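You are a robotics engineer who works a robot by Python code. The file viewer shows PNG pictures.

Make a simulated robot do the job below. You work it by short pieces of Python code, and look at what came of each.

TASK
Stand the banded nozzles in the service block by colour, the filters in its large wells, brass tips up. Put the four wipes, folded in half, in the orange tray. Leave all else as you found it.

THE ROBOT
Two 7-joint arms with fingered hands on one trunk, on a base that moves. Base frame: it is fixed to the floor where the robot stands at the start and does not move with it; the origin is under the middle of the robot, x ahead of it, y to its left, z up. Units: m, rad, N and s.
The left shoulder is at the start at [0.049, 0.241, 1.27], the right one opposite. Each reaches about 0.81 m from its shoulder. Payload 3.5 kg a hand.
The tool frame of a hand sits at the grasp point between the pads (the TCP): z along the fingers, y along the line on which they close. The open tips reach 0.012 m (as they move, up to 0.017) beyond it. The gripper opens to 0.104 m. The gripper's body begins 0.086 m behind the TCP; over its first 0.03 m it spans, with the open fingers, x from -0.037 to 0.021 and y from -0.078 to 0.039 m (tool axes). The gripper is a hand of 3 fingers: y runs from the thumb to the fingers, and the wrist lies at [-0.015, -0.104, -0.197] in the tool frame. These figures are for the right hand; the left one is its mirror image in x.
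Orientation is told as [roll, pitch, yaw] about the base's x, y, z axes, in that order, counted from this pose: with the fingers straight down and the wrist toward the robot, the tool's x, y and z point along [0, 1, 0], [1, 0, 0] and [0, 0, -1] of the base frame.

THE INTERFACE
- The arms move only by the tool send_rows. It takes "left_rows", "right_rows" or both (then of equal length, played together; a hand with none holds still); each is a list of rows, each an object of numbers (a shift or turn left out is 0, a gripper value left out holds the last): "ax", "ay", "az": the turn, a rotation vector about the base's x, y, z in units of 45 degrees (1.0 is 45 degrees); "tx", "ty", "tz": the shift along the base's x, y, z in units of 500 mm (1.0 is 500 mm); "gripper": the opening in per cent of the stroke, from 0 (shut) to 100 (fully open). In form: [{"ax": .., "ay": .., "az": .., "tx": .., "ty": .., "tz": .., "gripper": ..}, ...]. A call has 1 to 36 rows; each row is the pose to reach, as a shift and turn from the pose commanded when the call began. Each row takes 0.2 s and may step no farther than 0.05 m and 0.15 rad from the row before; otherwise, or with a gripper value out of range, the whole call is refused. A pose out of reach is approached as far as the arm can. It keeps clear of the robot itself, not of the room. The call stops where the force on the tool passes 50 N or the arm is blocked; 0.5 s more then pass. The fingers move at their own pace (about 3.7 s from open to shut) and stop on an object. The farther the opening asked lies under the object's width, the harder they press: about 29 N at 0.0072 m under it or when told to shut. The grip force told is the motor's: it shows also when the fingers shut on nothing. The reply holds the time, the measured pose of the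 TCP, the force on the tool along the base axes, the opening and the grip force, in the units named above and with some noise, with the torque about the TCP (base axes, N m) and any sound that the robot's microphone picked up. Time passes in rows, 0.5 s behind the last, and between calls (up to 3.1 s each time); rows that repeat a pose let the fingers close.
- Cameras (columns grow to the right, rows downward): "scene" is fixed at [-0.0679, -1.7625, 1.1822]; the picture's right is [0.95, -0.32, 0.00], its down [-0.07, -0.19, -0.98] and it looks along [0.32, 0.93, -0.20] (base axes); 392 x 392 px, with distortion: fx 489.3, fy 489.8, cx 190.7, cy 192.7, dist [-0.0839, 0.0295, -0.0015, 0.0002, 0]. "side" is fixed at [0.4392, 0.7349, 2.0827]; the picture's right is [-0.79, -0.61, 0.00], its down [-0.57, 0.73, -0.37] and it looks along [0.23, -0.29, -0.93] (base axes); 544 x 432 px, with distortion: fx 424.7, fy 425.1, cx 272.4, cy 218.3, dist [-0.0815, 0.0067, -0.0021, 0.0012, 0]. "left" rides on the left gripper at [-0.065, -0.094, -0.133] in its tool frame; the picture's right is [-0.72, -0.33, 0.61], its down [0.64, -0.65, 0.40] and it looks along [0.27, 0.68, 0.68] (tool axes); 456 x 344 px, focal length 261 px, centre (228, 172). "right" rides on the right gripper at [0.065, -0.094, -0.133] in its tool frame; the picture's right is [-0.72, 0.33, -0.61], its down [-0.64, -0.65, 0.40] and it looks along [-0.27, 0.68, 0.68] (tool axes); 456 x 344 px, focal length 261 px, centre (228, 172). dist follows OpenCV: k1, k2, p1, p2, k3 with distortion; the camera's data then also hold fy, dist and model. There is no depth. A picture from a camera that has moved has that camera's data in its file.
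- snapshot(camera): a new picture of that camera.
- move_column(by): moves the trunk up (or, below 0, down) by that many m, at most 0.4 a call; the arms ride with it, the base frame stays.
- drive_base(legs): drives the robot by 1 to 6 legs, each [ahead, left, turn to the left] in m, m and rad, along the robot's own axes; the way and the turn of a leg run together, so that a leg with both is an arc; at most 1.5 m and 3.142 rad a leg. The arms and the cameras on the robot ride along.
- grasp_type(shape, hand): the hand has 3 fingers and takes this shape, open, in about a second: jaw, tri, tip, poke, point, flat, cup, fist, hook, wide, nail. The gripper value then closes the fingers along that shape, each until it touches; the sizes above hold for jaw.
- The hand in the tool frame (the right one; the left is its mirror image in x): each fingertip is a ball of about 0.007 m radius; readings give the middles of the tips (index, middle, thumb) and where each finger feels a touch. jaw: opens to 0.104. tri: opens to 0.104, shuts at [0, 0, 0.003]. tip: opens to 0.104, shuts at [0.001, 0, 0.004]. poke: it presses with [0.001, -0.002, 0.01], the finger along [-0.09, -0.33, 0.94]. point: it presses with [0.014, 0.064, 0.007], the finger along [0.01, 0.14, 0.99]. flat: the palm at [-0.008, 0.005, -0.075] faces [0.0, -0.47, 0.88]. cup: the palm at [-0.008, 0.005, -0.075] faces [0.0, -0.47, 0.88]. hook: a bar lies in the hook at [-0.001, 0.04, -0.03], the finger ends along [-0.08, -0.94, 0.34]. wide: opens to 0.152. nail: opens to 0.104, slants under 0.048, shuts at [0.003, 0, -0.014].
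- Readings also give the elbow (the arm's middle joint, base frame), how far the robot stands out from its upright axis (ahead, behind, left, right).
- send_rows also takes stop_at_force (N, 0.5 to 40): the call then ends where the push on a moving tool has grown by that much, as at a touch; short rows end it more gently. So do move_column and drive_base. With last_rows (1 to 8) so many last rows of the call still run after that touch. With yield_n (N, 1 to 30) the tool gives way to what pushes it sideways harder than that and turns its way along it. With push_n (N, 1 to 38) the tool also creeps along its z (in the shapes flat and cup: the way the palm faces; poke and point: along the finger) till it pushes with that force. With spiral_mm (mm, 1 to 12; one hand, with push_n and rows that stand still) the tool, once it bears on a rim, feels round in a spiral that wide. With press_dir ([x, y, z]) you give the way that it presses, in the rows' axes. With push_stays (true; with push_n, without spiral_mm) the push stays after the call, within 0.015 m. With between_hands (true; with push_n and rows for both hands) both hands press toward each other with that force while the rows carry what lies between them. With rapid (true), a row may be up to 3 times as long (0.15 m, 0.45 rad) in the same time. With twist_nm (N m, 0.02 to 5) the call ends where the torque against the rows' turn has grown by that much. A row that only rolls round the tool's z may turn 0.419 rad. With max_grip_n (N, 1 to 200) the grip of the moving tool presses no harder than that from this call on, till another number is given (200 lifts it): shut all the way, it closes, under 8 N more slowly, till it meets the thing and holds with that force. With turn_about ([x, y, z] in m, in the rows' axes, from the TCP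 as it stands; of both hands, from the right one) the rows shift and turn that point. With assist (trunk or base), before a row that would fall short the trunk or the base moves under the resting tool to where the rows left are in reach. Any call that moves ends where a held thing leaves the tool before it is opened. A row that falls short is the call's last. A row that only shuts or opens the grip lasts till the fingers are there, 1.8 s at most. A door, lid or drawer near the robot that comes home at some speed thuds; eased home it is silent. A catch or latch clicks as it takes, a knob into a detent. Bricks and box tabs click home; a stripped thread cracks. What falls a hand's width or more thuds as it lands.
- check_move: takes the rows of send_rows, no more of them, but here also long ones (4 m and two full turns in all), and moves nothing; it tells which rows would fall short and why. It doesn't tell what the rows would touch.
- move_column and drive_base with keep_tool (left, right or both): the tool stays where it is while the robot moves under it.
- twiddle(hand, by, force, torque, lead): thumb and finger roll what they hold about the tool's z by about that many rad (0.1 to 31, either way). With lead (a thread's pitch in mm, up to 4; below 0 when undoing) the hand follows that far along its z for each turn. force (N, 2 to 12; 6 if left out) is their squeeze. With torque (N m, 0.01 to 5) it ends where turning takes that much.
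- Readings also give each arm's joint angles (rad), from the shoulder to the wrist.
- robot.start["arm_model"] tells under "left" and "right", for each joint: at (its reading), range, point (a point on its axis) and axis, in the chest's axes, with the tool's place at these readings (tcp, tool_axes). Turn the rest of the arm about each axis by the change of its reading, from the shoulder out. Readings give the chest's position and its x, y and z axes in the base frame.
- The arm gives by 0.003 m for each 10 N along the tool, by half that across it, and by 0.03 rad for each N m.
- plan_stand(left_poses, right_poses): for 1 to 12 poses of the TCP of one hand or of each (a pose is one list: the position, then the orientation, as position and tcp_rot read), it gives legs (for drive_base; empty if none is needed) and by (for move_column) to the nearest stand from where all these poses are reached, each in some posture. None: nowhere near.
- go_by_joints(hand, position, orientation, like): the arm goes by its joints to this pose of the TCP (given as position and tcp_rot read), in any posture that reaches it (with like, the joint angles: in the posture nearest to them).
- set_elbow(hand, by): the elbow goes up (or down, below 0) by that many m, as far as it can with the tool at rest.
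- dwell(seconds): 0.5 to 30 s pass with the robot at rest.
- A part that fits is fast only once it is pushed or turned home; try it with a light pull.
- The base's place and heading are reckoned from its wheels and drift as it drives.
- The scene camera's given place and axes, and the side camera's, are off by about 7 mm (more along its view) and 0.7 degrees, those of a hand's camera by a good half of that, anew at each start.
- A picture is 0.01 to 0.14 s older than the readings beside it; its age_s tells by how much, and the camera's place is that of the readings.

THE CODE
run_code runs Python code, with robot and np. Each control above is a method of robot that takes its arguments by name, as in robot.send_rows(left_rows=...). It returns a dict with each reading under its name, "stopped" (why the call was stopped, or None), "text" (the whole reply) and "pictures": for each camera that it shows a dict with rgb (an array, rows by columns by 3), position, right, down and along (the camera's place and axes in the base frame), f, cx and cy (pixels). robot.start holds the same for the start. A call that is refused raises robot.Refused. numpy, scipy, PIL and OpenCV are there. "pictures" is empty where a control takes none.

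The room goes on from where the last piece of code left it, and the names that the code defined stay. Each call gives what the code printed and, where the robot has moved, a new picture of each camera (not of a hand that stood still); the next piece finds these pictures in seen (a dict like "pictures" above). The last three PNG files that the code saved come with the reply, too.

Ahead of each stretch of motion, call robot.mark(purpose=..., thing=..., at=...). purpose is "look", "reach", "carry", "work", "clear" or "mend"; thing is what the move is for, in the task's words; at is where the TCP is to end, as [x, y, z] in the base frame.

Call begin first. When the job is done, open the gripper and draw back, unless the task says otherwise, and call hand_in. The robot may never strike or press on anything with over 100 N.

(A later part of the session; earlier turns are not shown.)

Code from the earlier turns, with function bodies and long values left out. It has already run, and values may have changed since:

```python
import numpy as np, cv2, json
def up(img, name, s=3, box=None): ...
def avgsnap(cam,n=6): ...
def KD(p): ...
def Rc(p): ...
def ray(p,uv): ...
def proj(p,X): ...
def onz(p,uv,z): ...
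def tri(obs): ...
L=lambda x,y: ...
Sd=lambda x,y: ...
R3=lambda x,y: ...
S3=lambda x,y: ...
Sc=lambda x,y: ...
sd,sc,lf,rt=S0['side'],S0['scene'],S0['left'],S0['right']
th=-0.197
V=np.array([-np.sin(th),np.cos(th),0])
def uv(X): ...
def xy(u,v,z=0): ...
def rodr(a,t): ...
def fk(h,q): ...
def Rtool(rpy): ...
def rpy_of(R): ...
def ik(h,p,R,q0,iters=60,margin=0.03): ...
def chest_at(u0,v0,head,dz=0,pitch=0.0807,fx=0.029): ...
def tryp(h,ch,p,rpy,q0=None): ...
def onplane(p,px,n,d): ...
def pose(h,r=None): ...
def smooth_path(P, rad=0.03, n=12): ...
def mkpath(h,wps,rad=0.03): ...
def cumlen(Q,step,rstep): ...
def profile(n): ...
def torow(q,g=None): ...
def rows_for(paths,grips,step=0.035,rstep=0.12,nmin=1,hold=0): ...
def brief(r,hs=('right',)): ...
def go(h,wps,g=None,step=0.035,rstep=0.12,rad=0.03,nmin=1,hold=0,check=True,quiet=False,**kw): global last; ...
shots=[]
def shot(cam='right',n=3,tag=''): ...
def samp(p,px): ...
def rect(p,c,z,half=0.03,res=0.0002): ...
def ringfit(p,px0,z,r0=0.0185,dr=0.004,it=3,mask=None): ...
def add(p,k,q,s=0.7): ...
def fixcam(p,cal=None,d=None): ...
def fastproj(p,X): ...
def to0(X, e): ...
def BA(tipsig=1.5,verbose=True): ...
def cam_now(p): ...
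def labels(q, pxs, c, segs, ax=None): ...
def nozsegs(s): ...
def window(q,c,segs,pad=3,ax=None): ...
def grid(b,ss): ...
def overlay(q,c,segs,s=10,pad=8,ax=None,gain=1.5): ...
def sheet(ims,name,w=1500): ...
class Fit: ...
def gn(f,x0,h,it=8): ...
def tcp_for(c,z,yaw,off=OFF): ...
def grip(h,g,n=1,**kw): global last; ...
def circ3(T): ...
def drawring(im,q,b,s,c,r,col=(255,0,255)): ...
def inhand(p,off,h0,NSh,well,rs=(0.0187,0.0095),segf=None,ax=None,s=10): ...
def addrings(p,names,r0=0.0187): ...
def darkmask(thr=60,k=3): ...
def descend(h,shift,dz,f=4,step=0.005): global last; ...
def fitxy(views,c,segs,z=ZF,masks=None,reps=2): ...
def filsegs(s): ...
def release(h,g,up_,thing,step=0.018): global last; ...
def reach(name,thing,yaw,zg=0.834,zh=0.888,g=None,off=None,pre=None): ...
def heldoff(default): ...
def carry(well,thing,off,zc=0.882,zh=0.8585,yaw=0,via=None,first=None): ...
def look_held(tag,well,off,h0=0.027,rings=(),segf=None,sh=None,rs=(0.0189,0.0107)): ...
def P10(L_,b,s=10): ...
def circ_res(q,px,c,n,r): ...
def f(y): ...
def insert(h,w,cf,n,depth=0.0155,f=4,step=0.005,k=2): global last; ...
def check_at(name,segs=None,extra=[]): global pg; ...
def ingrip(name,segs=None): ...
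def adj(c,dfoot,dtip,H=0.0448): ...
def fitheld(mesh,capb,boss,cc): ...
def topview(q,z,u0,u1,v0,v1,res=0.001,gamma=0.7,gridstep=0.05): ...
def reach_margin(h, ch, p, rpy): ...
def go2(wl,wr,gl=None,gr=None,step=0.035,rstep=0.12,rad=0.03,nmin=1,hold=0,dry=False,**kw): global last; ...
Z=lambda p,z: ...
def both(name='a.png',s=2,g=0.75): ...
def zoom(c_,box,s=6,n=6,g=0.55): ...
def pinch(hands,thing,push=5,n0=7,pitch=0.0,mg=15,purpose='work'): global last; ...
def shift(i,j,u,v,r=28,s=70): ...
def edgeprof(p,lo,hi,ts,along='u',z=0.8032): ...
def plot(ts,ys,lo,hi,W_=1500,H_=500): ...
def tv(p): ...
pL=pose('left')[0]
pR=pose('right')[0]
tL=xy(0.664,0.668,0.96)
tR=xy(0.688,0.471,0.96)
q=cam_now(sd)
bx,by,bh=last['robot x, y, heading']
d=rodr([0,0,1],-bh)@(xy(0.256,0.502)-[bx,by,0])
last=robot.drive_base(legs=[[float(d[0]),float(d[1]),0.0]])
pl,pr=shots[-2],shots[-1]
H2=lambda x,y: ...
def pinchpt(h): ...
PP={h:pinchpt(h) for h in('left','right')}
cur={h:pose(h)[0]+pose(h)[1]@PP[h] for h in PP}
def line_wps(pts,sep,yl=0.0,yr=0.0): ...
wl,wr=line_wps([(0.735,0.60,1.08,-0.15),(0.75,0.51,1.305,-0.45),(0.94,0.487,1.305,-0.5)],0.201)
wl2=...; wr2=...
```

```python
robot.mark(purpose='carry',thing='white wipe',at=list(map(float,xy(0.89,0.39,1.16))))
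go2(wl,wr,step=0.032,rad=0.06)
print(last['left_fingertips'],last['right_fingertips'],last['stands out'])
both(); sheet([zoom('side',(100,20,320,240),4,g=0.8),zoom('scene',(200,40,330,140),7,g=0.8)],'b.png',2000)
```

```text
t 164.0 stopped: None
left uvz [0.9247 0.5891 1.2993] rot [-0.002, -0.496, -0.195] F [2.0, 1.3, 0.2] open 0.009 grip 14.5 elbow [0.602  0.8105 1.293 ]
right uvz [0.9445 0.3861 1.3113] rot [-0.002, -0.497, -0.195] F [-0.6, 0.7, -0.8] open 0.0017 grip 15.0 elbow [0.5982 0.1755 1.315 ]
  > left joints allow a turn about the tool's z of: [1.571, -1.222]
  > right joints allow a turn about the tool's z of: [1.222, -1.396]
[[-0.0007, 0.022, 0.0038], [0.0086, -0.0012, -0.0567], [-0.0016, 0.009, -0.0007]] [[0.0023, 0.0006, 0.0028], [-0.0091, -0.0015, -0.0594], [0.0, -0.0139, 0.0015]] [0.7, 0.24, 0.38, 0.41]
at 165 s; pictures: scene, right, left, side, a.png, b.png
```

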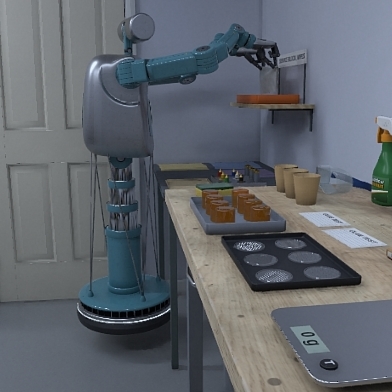

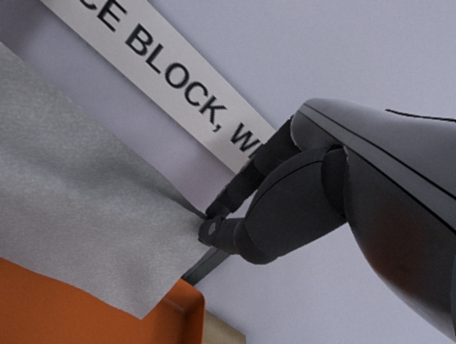

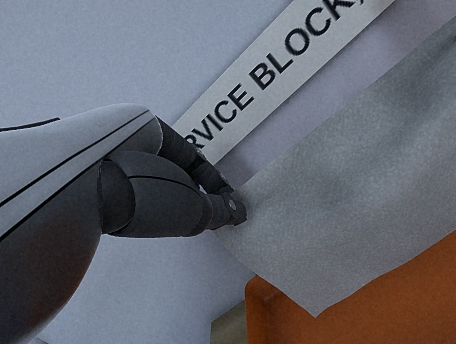

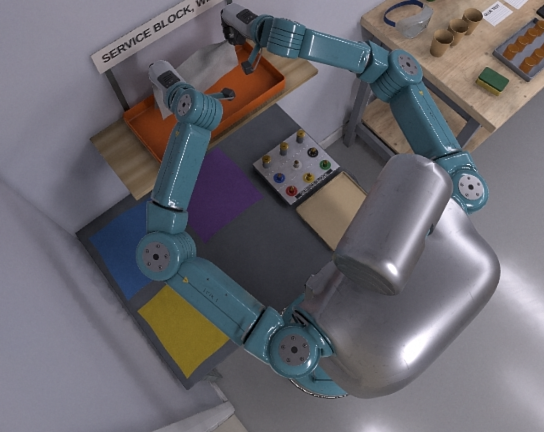

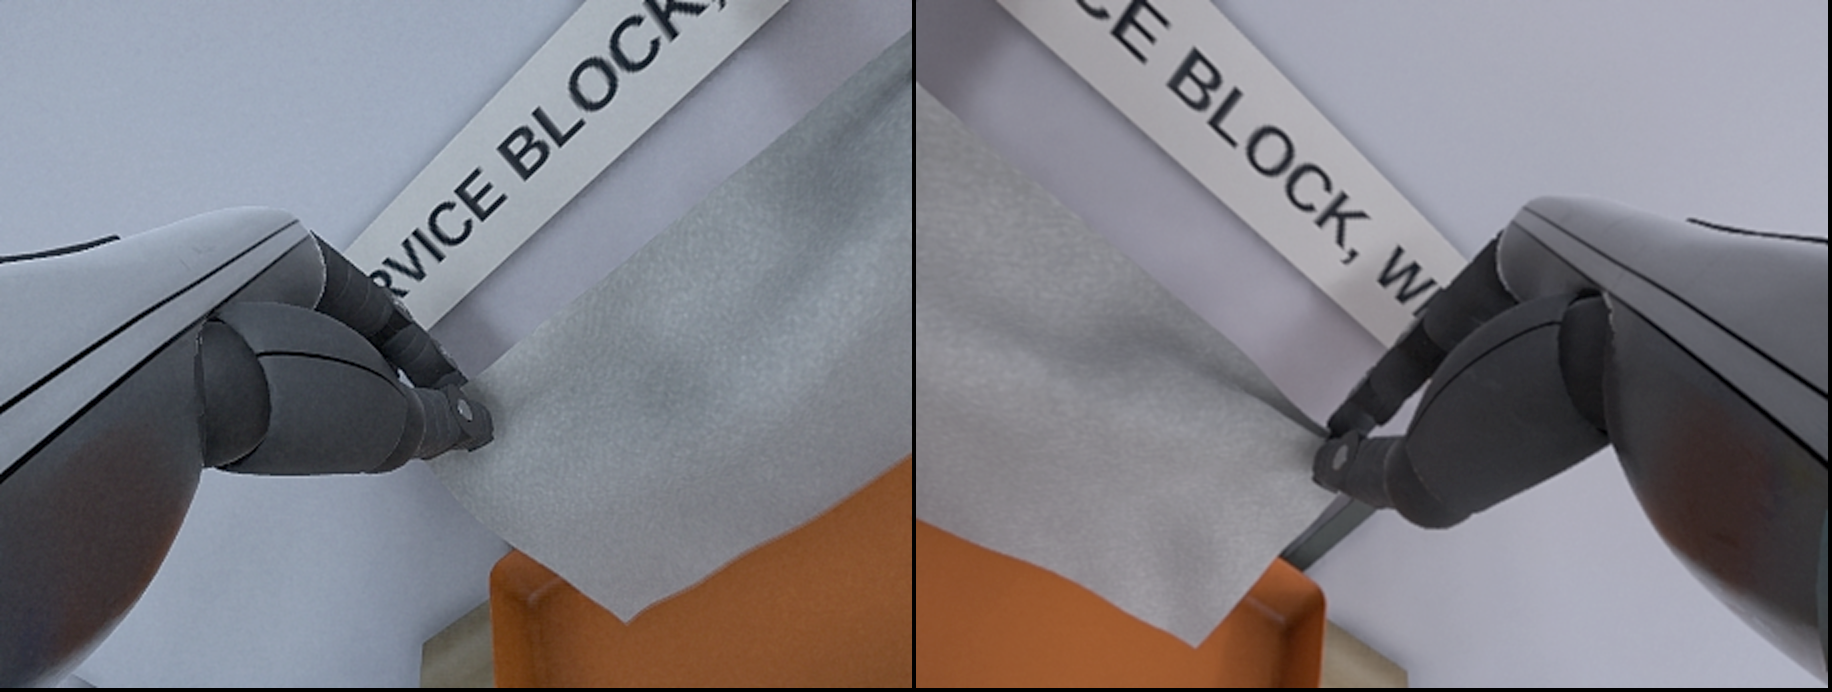

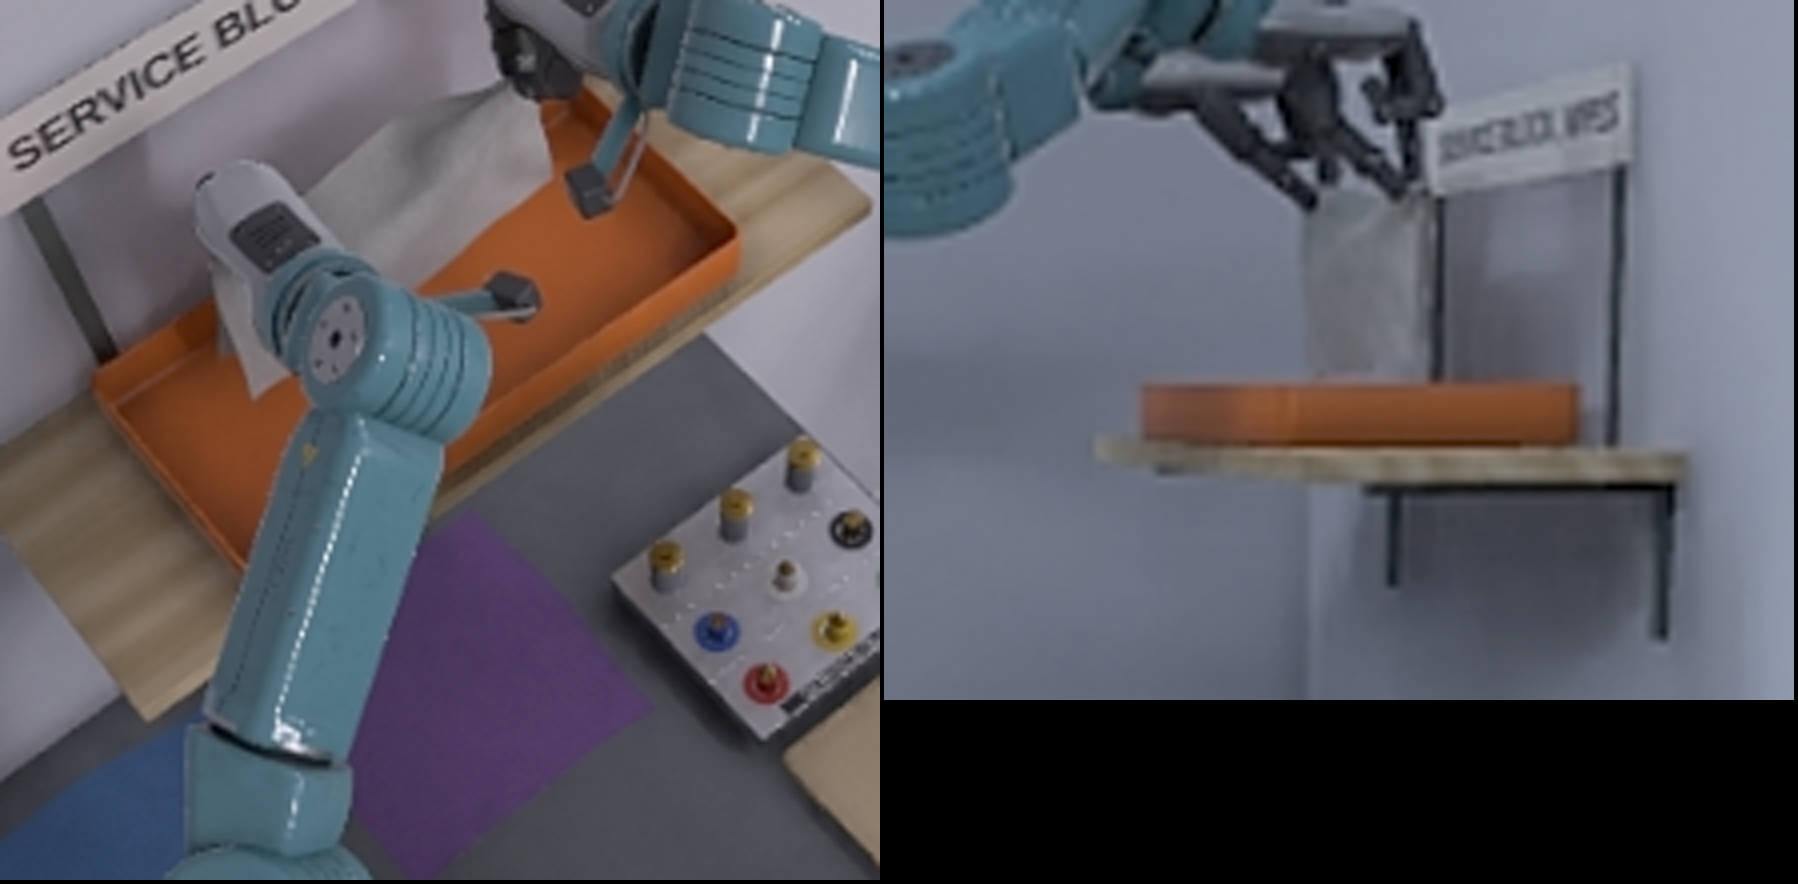

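```python
pl,pr=shots[-2],shots[-1];ql,qr,qs=cam_now(pl),cam_now(pr),cam_now(sd)
Z4=lambda x,y:(100+x/4-.5,20+y/4-.5)
for nm,ob in [('rim FL',[(ql,H2(497,565)),(qs,S3(371,345))]),('floor FL',[(ql,H2(530,600)),(qs,S3(386,362))]),('rim FR',[(qr,H2(1319-916,594)),(qs,S3(729,118))]),('floor FR',[(qr,H2(1290-916,633)),(qs,S3(727,146))]),
 ('shelf FL',[(ql,H2(421,645)),(qs,S3(268,418))]),('shelf FR',[(qr,H2(1407-916,672)),(qs,S3(803,75))]),
 ('cloth NL',[(ql,H2(627,623)),(qs,Z4(252,398))]),('cloth NR',[(qr,H2(1197-916,648)),(qs,Z4(551,177))])]:
    X,e=tri(ob);print(nm,uv(X),e)
for z in(1.17,1.18,1.19): print('FL',uv(onz(qs,Z4(219,357),z)))
for nm,px in dict(NR=(855,235),NL=(493,492)).items(): print(nm,uv(onz(qs,S3(*px),1.172)))
print({h:uv(pose(h)[0]+pose(h)[1]@pinchpt(h)) for h in PP})
sheet([zoom('side',(130,30,270,140),10,g=0.8)],'b.png',2000)
```

```text
rim FL [1.0236 0.6817 1.1783] [array([0.2, 1. ]), array([-0.1, -0.5])]
floor FL [1.0162 0.6789 1.1535] [array([-0.4, -1.6]), array([0.3, 0.6])]
rim FR [1.0186 0.2925 1.1793] [array([0.8, 1.1]), array([-0.5,  0.1])]
floor FR [0.999  0.3046 1.1674] [array([-1.5, -3.4]), array([1.3, 0.1])]
shelf FL [1.0481 0.7878 1.1417] [array([0. , 0.1]), array([-0., -0.])]
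shelf FR [1.0466 0.1782 1.1402] [array([0.1, 0.6]), array([-0.2, -0.1])]
cloth NL [0.9449 0.6122 1.1777] [array([0.5, 1.2]), array([-0.2, -0.3])]
cloth NR [0.9963 0.3318 1.1254] [array([ 1.1, -0.7]), array([-0. ,  0.5])]
FL [0.99   0.6092 1.17  ]
FL [0.9823 0.6113 1.18  ]
FL [0.9745 0.6135 1.19  ]
NR [0.8433 0.2877 1.172 ]
NL [0.8388 0.6827 1.172 ]
{'left': array([0.9391, 0.588 , 1.3053]), 'right': array([0.9397, 0.3873, 1.3062])}
at 165 s; pictures: b.png
```

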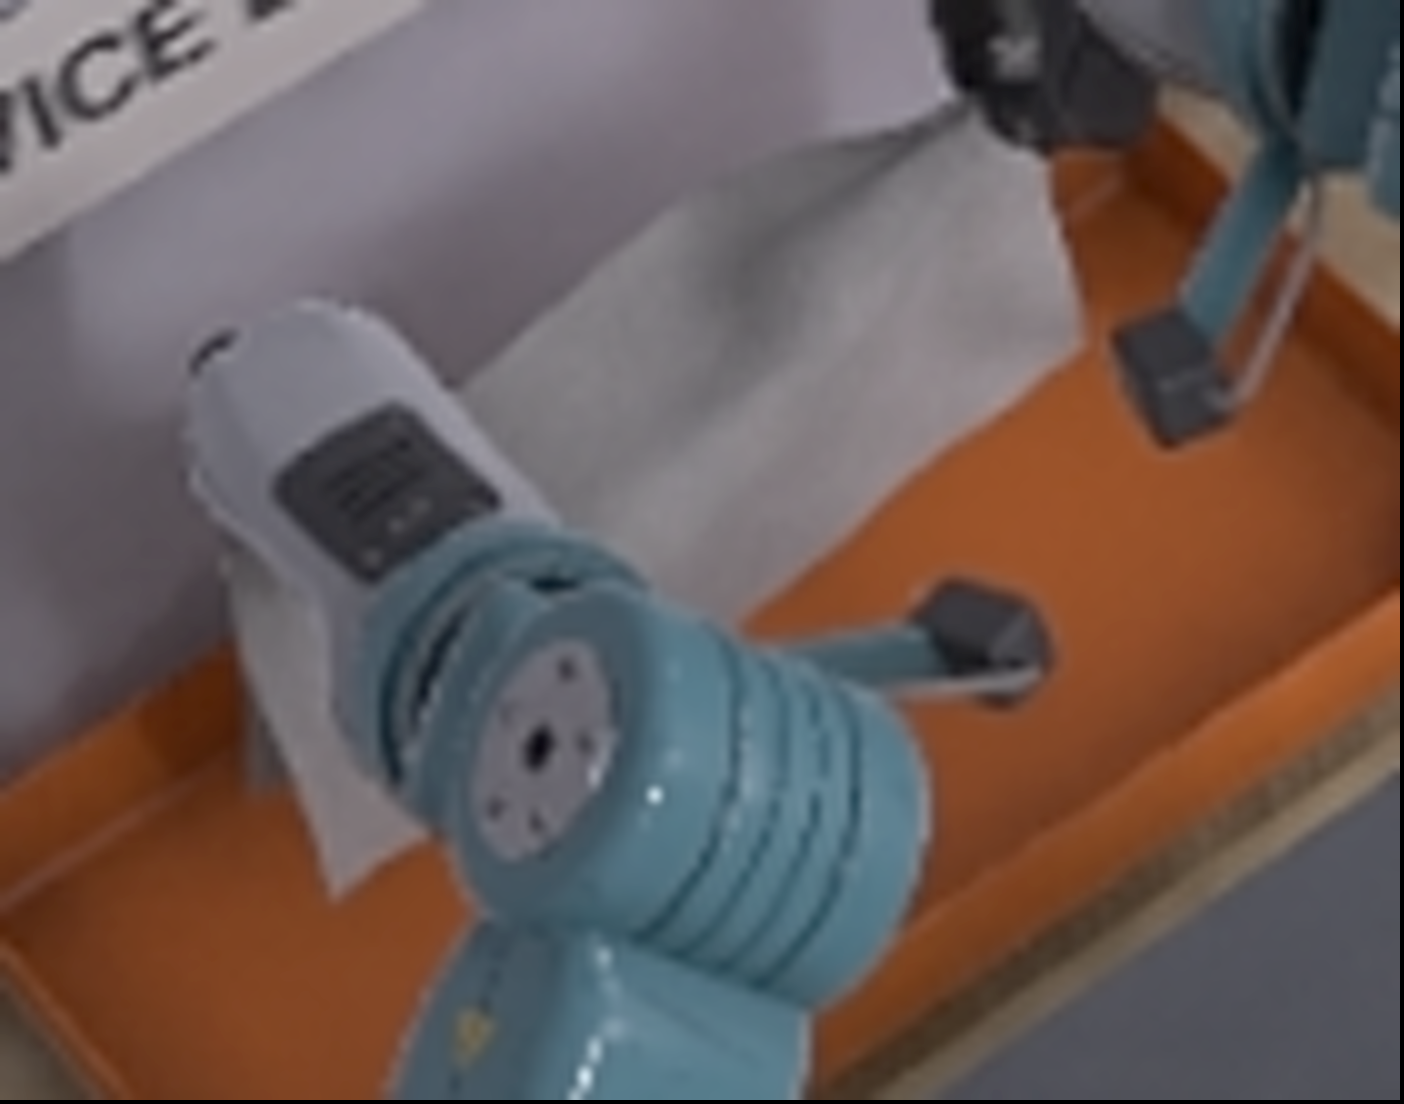

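```python
PP={h:pinchpt(h) for h in('left','right')}
wl,wr=line_wps([(0.872,0.487,1.292,-0.4),(0.866,0.487,1.274,-0.38),(0.912,0.487,1.24,-0.35),(0.985,0.487,1.163,-0.3)],0.203)
robot.mark(purpose='carry',thing='white wipe',at=list(map(float,wr[-1][0])))
go2(wl,wr,step=0.016,rad=0.015)
print(last['left_fingertips'],last['right_fingertips'])
both(); sheet([zoom('side',(100,20,320,200),5,g=0.8),zoom('scene',(200,40,330,140),6,g=0.8)],'b.png',2000)
```

```text
t 169.3 stopped: None
left uvz [0.9702 0.5895 1.1601] rot [0.0, -0.305, -0.196] F [1.1, 1.0, 0.4] open 0.009 grip 14.3 elbow [0.6059 0.7807 1.243 ]
right uvz [0.9914 0.3842 1.1674] rot [0.002, -0.304, -0.201] F [-0.4, 0.1, -0.5] open 0.0017 grip 14.7 elbow [0.6096 0.2104 1.266 ]
  > left joints allow a turn about the tool's z of: [1.047, -0.873]
  > right joints allow a turn about the tool's z of: [0.873, -0.873]
[[-0.0007, 0.022, 0.0038], [0.0086, -0.0012, -0.0567], [-0.0016, 0.009, -0.0007]] [[0.0026, -0.0016, 0.0026], [-0.0091, -0.0015, -0.0594], [0.0, -0.0139, 0.0015]]
at 169 s; pictures: scene, right, left, side, a.png, b.png
```

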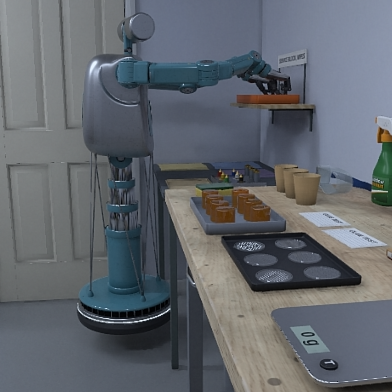

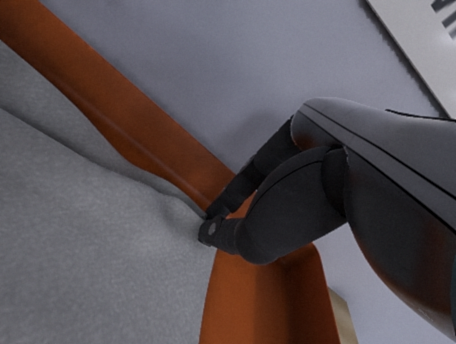

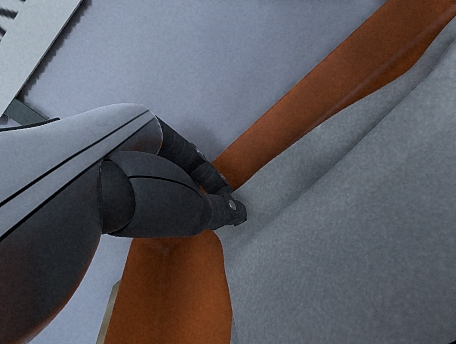

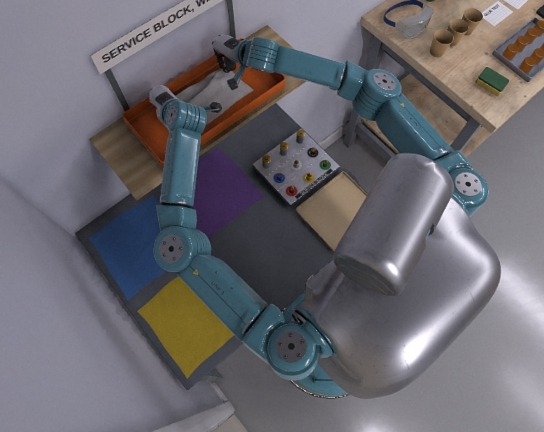

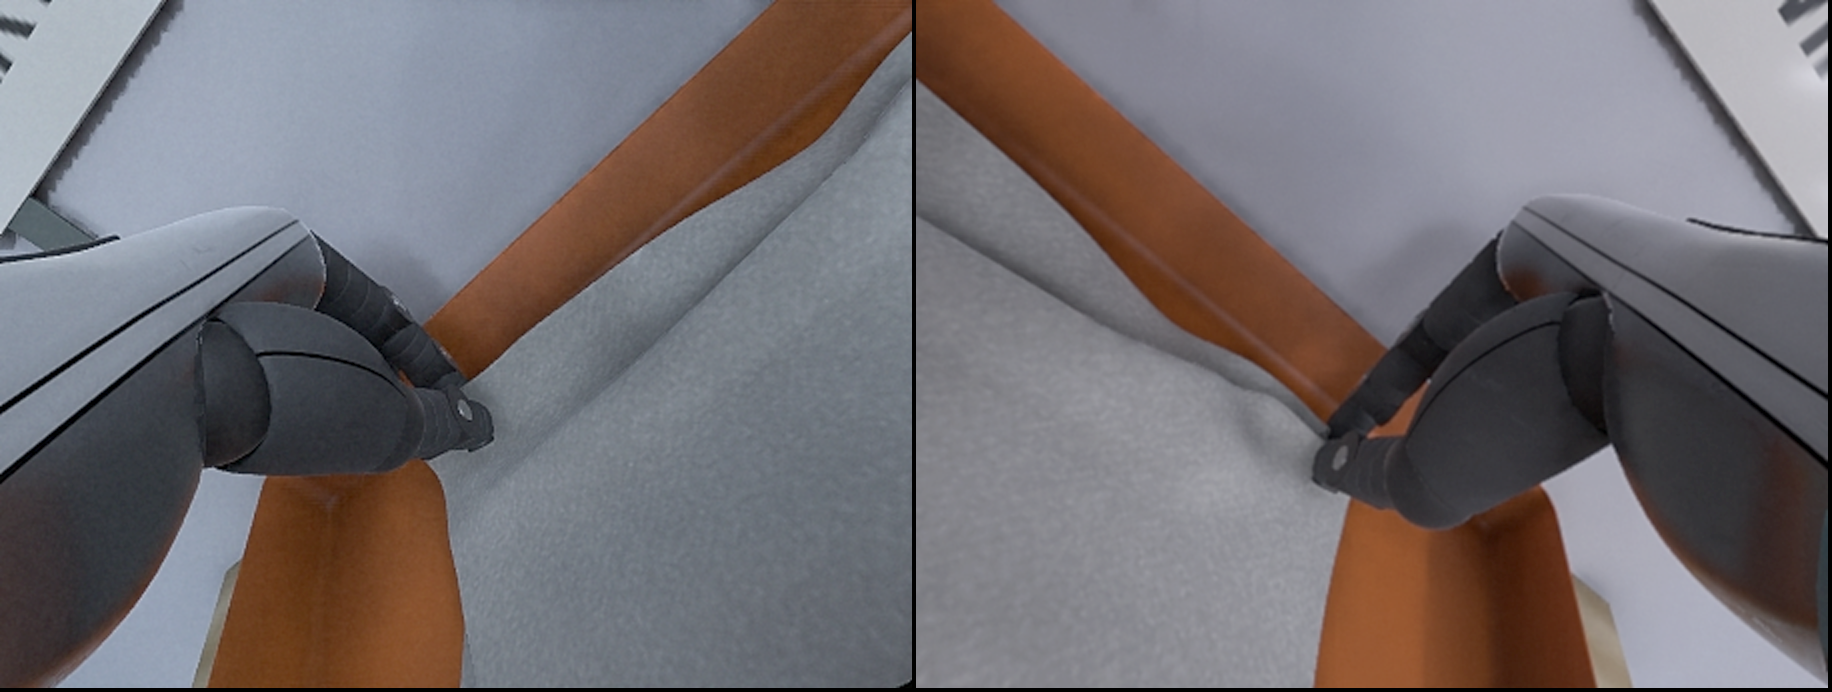

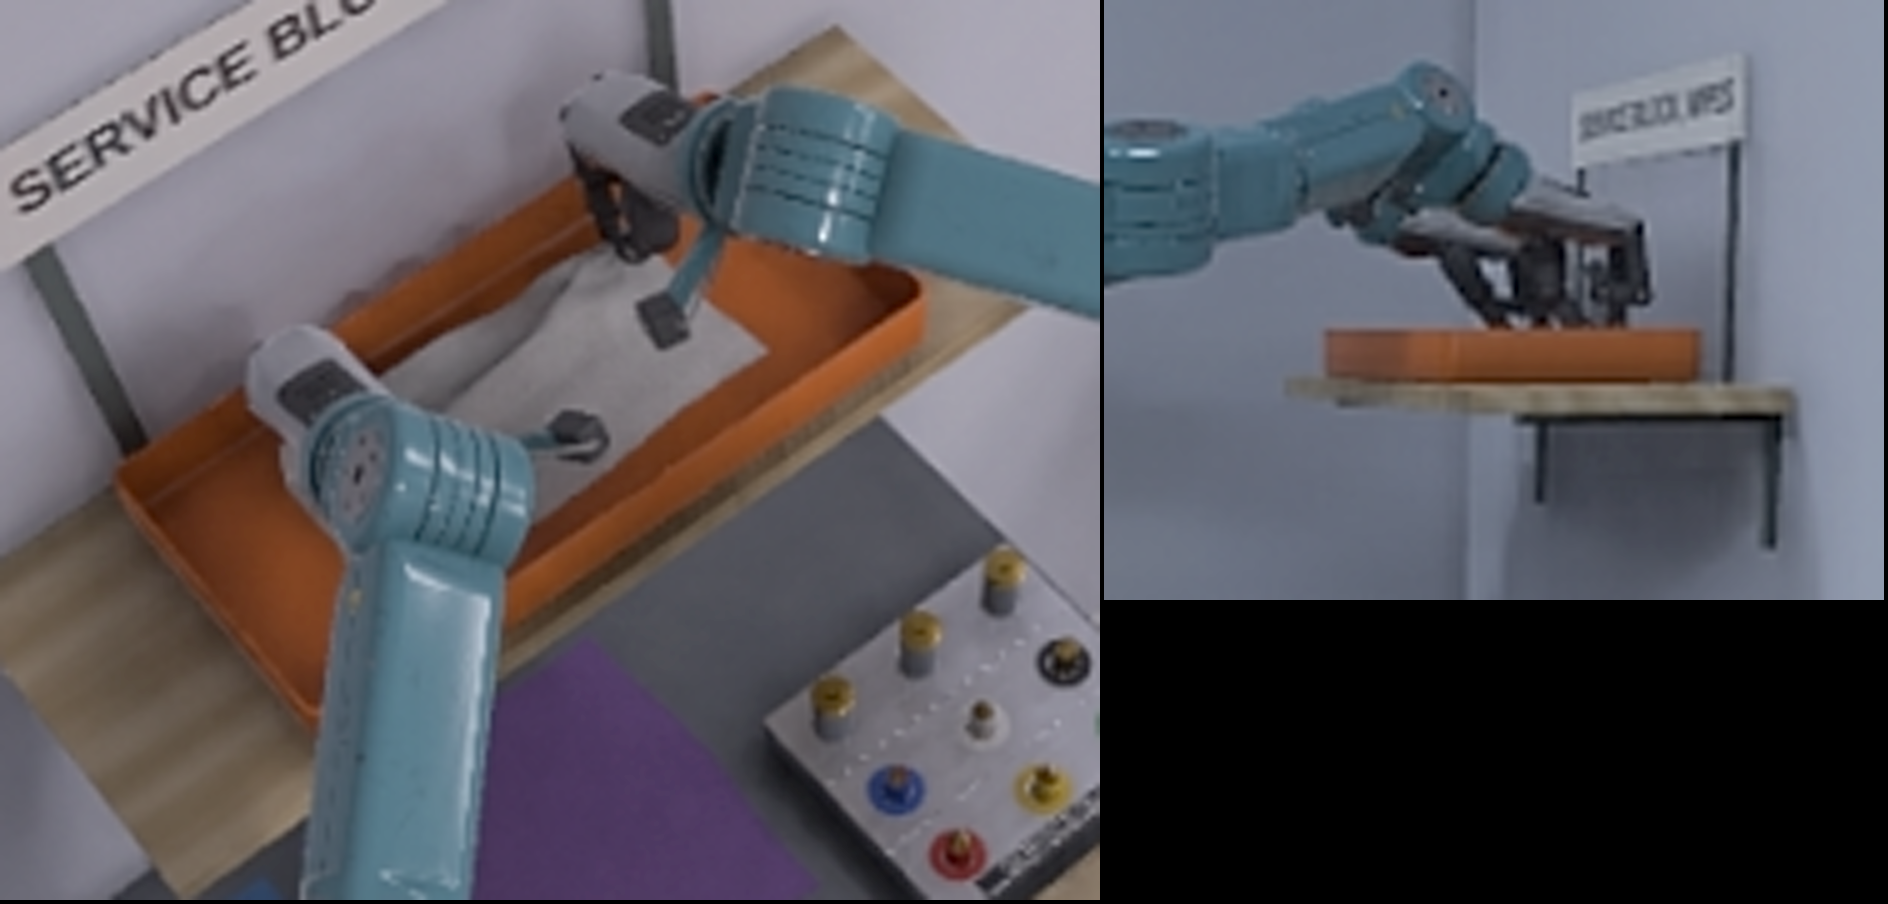

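```python
def letgo(thing,g0=22,g1=50,back=(0.004,0.008)):
    global last
    P0={h:pose(h)[0] for h in('left','right')}
    robot.mark(purpose='clear',thing=thing,at=list(map(float,P0['right']+xy(-0.2,0,0.08))))
    out={}
    for h,b_ in zip(('left','right'),back):
        qs=[xy(-b_*0.3,0,0.001),xy(-b_*0.7,0,0.003),xy(-b_,0,0.005),xy(-b_,0,0.007),xy(-b_,0,0.012),xy(-b_,0,0.025),xy(-b_-0.003,0,0.045),xy(-0.022,0,0.065),xy(-0.05,0,0.078),xy(-0.085,0,0.082),xy(-0.125,0,0.082),xy(-0.165,0,0.08),xy(-0.195,0,0.075),xy(-0.21,0,0.07)]
        out[h+'_rows']=[torow(np.r_[q_,0,0,0],g0 if i<7 else g1) for i,q_ in enumerate(qs)]
    c=robot.check_move(**out)
    assert 'fall short' not in c['text'],c['text']
    last=robot.send_rows(**out); brief(last,('left','right'))
letgo('white wipe')
def traypic():
    s_=avgsnap('side',6); s_['cam']='side'; s_['ep']=0
    ims=[topview(cam_now(s_),1.148,0.8,1.06,0.26,0.72,0.0004,gamma=0.8)]
    for c_ in('left','right'):
        p=shot(c_,3,'tray');p['ep']=1; ims.append(cv2.resize(p['rgb'],None,fx=2,fy=2,interpolation=cv2.INTER_CUBIC))
    sheet(ims[1:],'a.png',2000);sheet(ims[:1],'b.png')
traypic()
```

```text
t 172.5 stopped: None
left uvz [0.7604 0.5901 1.23  ] rot [-0.002, -0.309, -0.195] F [1.5, 0.9, 0.5] open 0.051 grip 0.0 elbow [0.5869 0.8605 1.273 ]
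right uvz [0.7816 0.3842 1.2365] rot [0.003, -0.305, -0.202] F [-0.2, 0.3, -0.5] open 0.0516 grip 0.1 elbow [0.5739 0.1135 1.291 ]
  > left joints allow a turn about the tool's z of: [3.84, -1.92]
  > right joints allow a turn about the tool's z of: [2.269, -3.665]
at 172 s; pictures: scene, right, left, side, a.png, b.png
```

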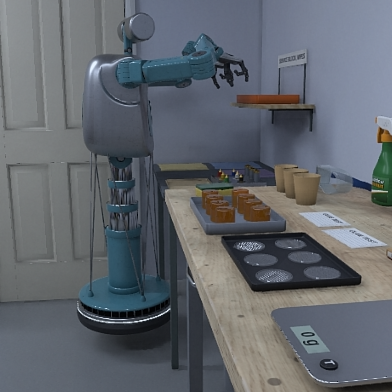

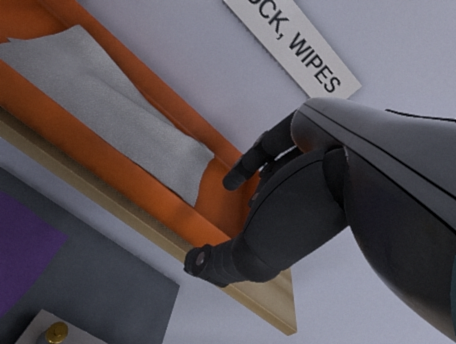

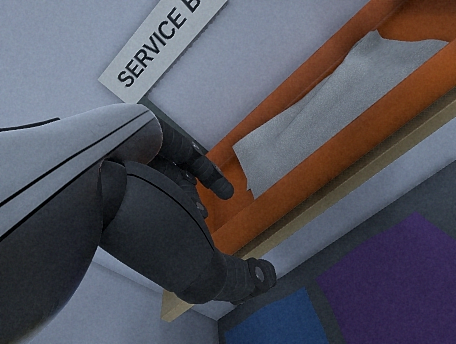

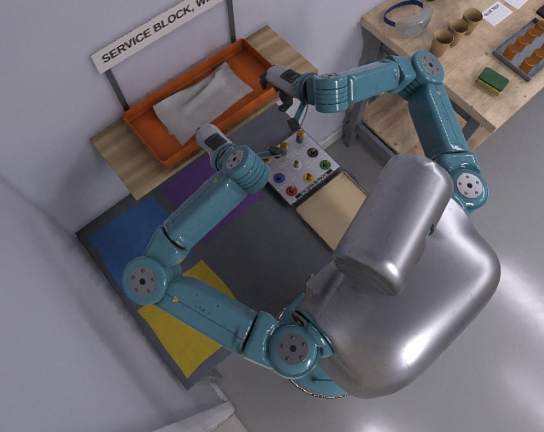

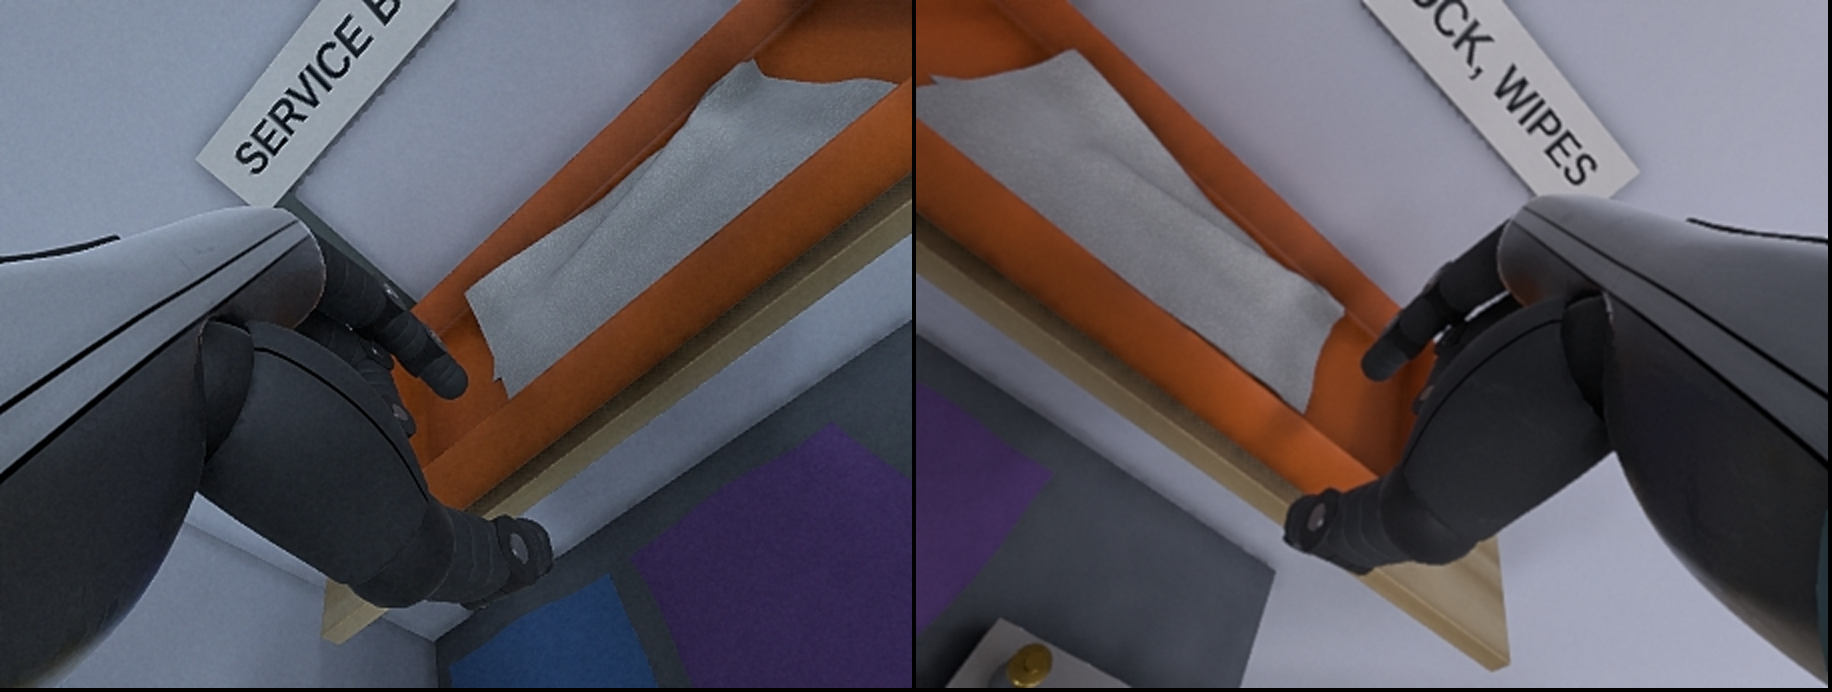

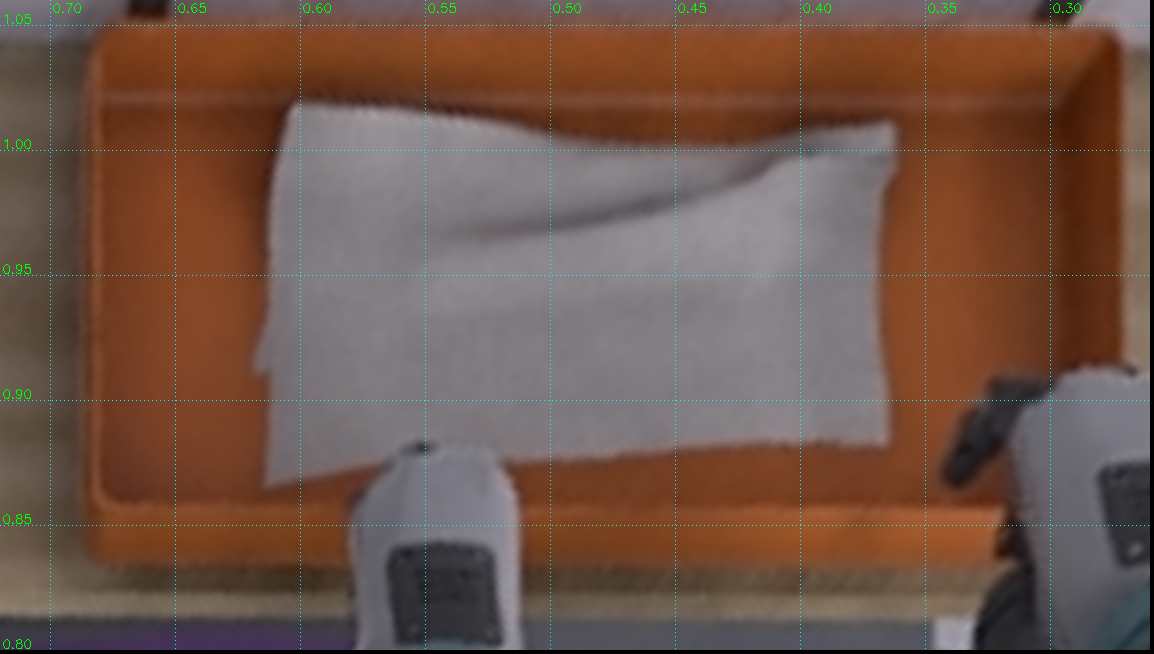

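```python
Rl=Rtool([0,0,th]); it=np.array([0,0.0585,0.0017])
tp=lambda u_,v_,z_: xy(u_,v_,z_)-Rl@it
robot.mark(purpose='mend',thing='white wipe',at=list(map(float,tp(0.915,0.598,1.152))))
go2([(tp(0.878,0.599,1.215),Rl),(tp(0.878,0.599,1.161),None)],None,100,None,step=0.018,nmin=9,rad=0.02)
print(last['left_fingertips'])
pl=shot('left',4,'fix0');pl['ep']=1
sheet([cv2.resize(pl['rgb'],None,fx=3,fy=3,interpolation=cv2.INTER_CUBIC)],'a.png')
s_=avgsnap('side',4); s_['cam']='side'; s_['ep']=0
sheet([topview(cam_now(pl),1.147,0.82,1.03,0.42,0.66,0.0003,gamma=0.8,gridstep=0.02),topview(cam_now(s_),1.147,0.82,1.03,0.42,0.66,0.0003,gamma=0.8,gridstep=0.02)],'b.png',2000)
```

```text
t 174.5 stopped: None
left uvz [0.8191 0.5979 1.1622] rot [0.004, 0.007, -0.203] F [-0.3, 0.4, 1.2] open 0.0937 grip 0.1 elbow [0.5942 0.8395 1.249 ]
right uvz [0.7813 0.3845 1.2371] rot [0.003, -0.304, -0.201] F [-0.2, -0.1, -0.6] open 0.0516 grip 0.0 elbow [0.5739 0.1135 1.291 ]
  > left joints allow a turn about the tool's z of: [1.92, -1.571]
[[0.0003, 0.055, 0.0031], [0.0094, -0.0033, -0.0471], [-0.0003, -0.0599, 0.0009]]
at 176 s; pictures: scene, left, side, a.png, b.png
```

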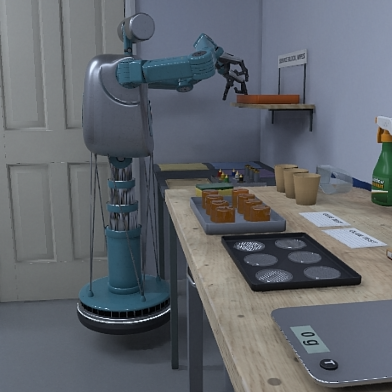

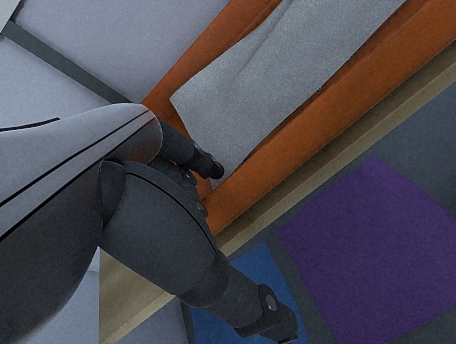

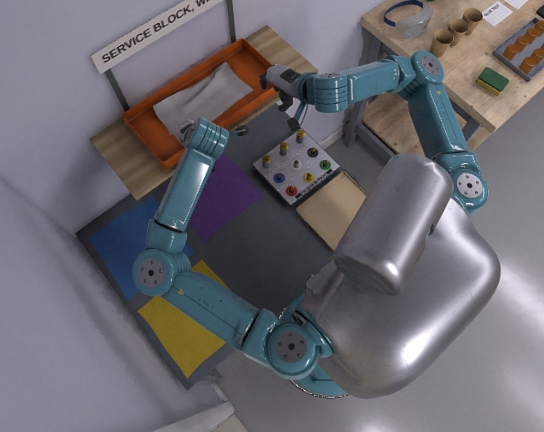

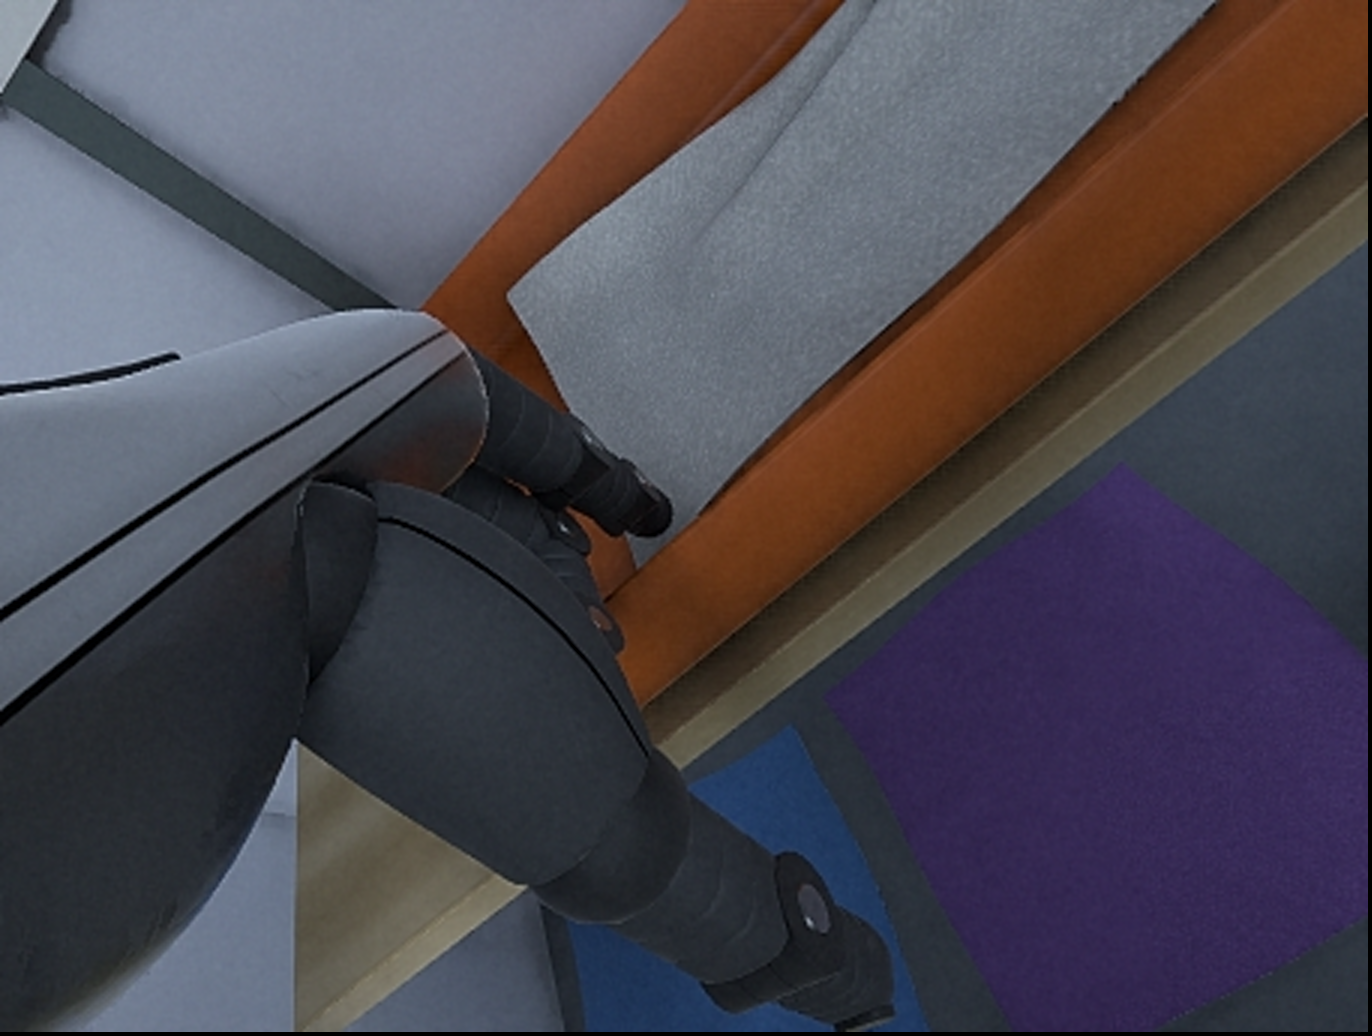

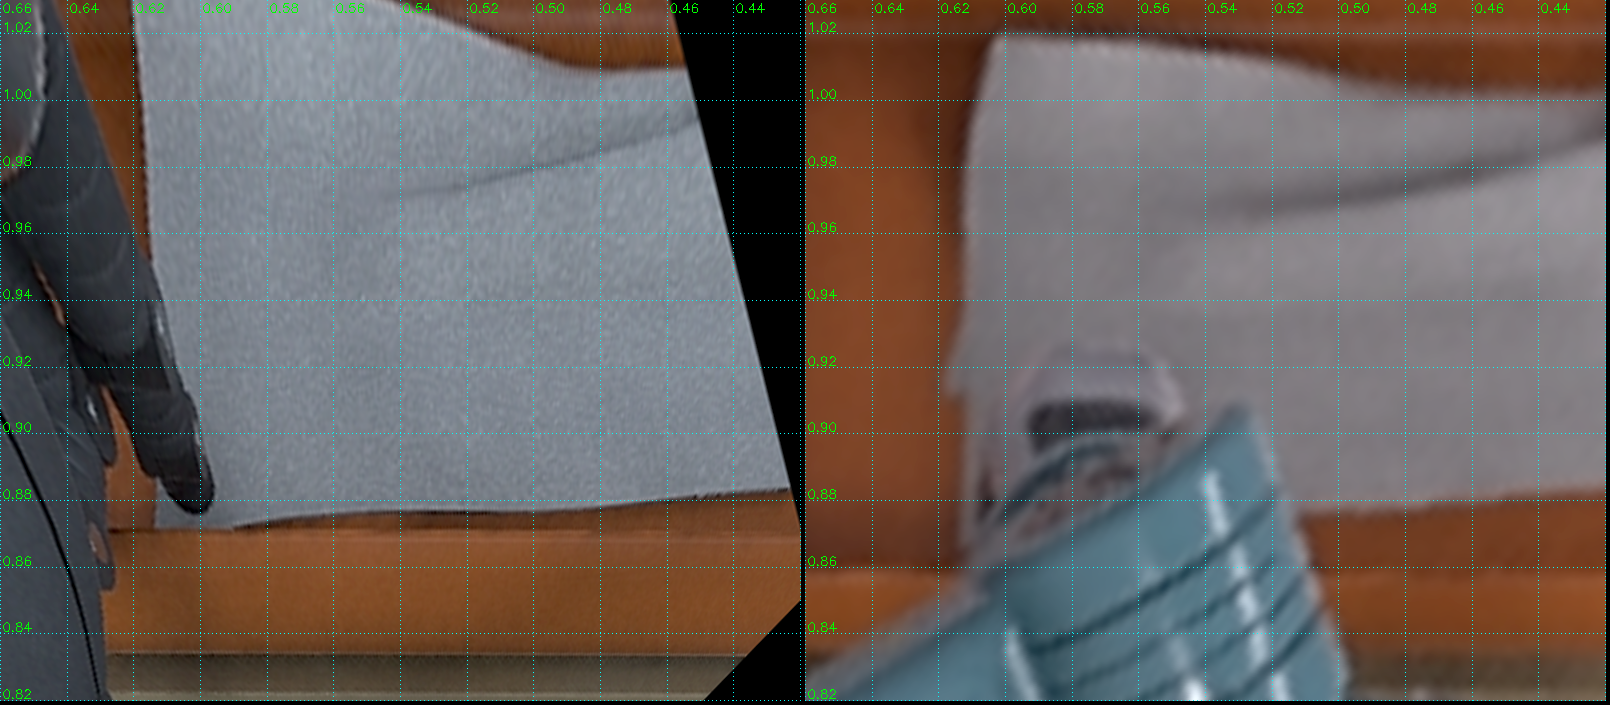

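```python
print(last['text'])
both()
```

```text
time: 174.5
left_position: [0.9203, 0.426, 1.1622]
left_tcp_rot: [0.004, 0.007, -0.203]
left_wrist_force: [-0.3, 0.4, 1.2]
left_ft_torque: [-0.05, 0.03, 0.0]
left_opening: 0.0937
left_finger_force: 0.1
left_shape: tip
left_fingertips: [[0.0003, 0.055, 0.0031], [0.0094, -0.0033, -0.0471], [-0.0003, -0.0599, 0.0009]]
left_joint angles: [1.539, 0.391, -1.114, 1.632, 0.894, -1.693, 1.016]
left_elbow: [0.747, 0.707, 1.249]
right_position: [0.8414, 0.2241, 1.2371]
right_tcp_rot: [0.003, -0.304, -0.201]
right_wrist_force: [-0.2, -0.1, -0.6]
right_ft_torque: [0.02, -0.07, 0.02]
right_opening: 0.0516
right_finger_force: 0.0
right_shape: tip
right_fingertips: [[-0.0006, 0.0328, 0.0045], [-0.0089, -0.0044, -0.0476], [-0.0003, -0.0337, 0.003]]
right_joint angles: [1.693, 0.618, -1.175, 2.049, 0.845, -1.714, 1.239]
right_elbow: [0.585, -0.001, 1.291]
left joints allow a turn about the tool's z of: [1.92, -1.571]
trunk travel left (down, up): [-0.365, 0.389]
robot x, y, heading: [0.3524, 0.4433, -0.19]
stands out: [0.62, 0.24, 0.4, 0.46]
chest position: [0.3825, 0.4377, 1.271]
chest axes: [[0.9794, -0.1847, -0.0813], [0.1853, 0.9827, 0.0], [0.0799, -0.0151, 0.9967]]
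at 178 s; pictures: a.png
```

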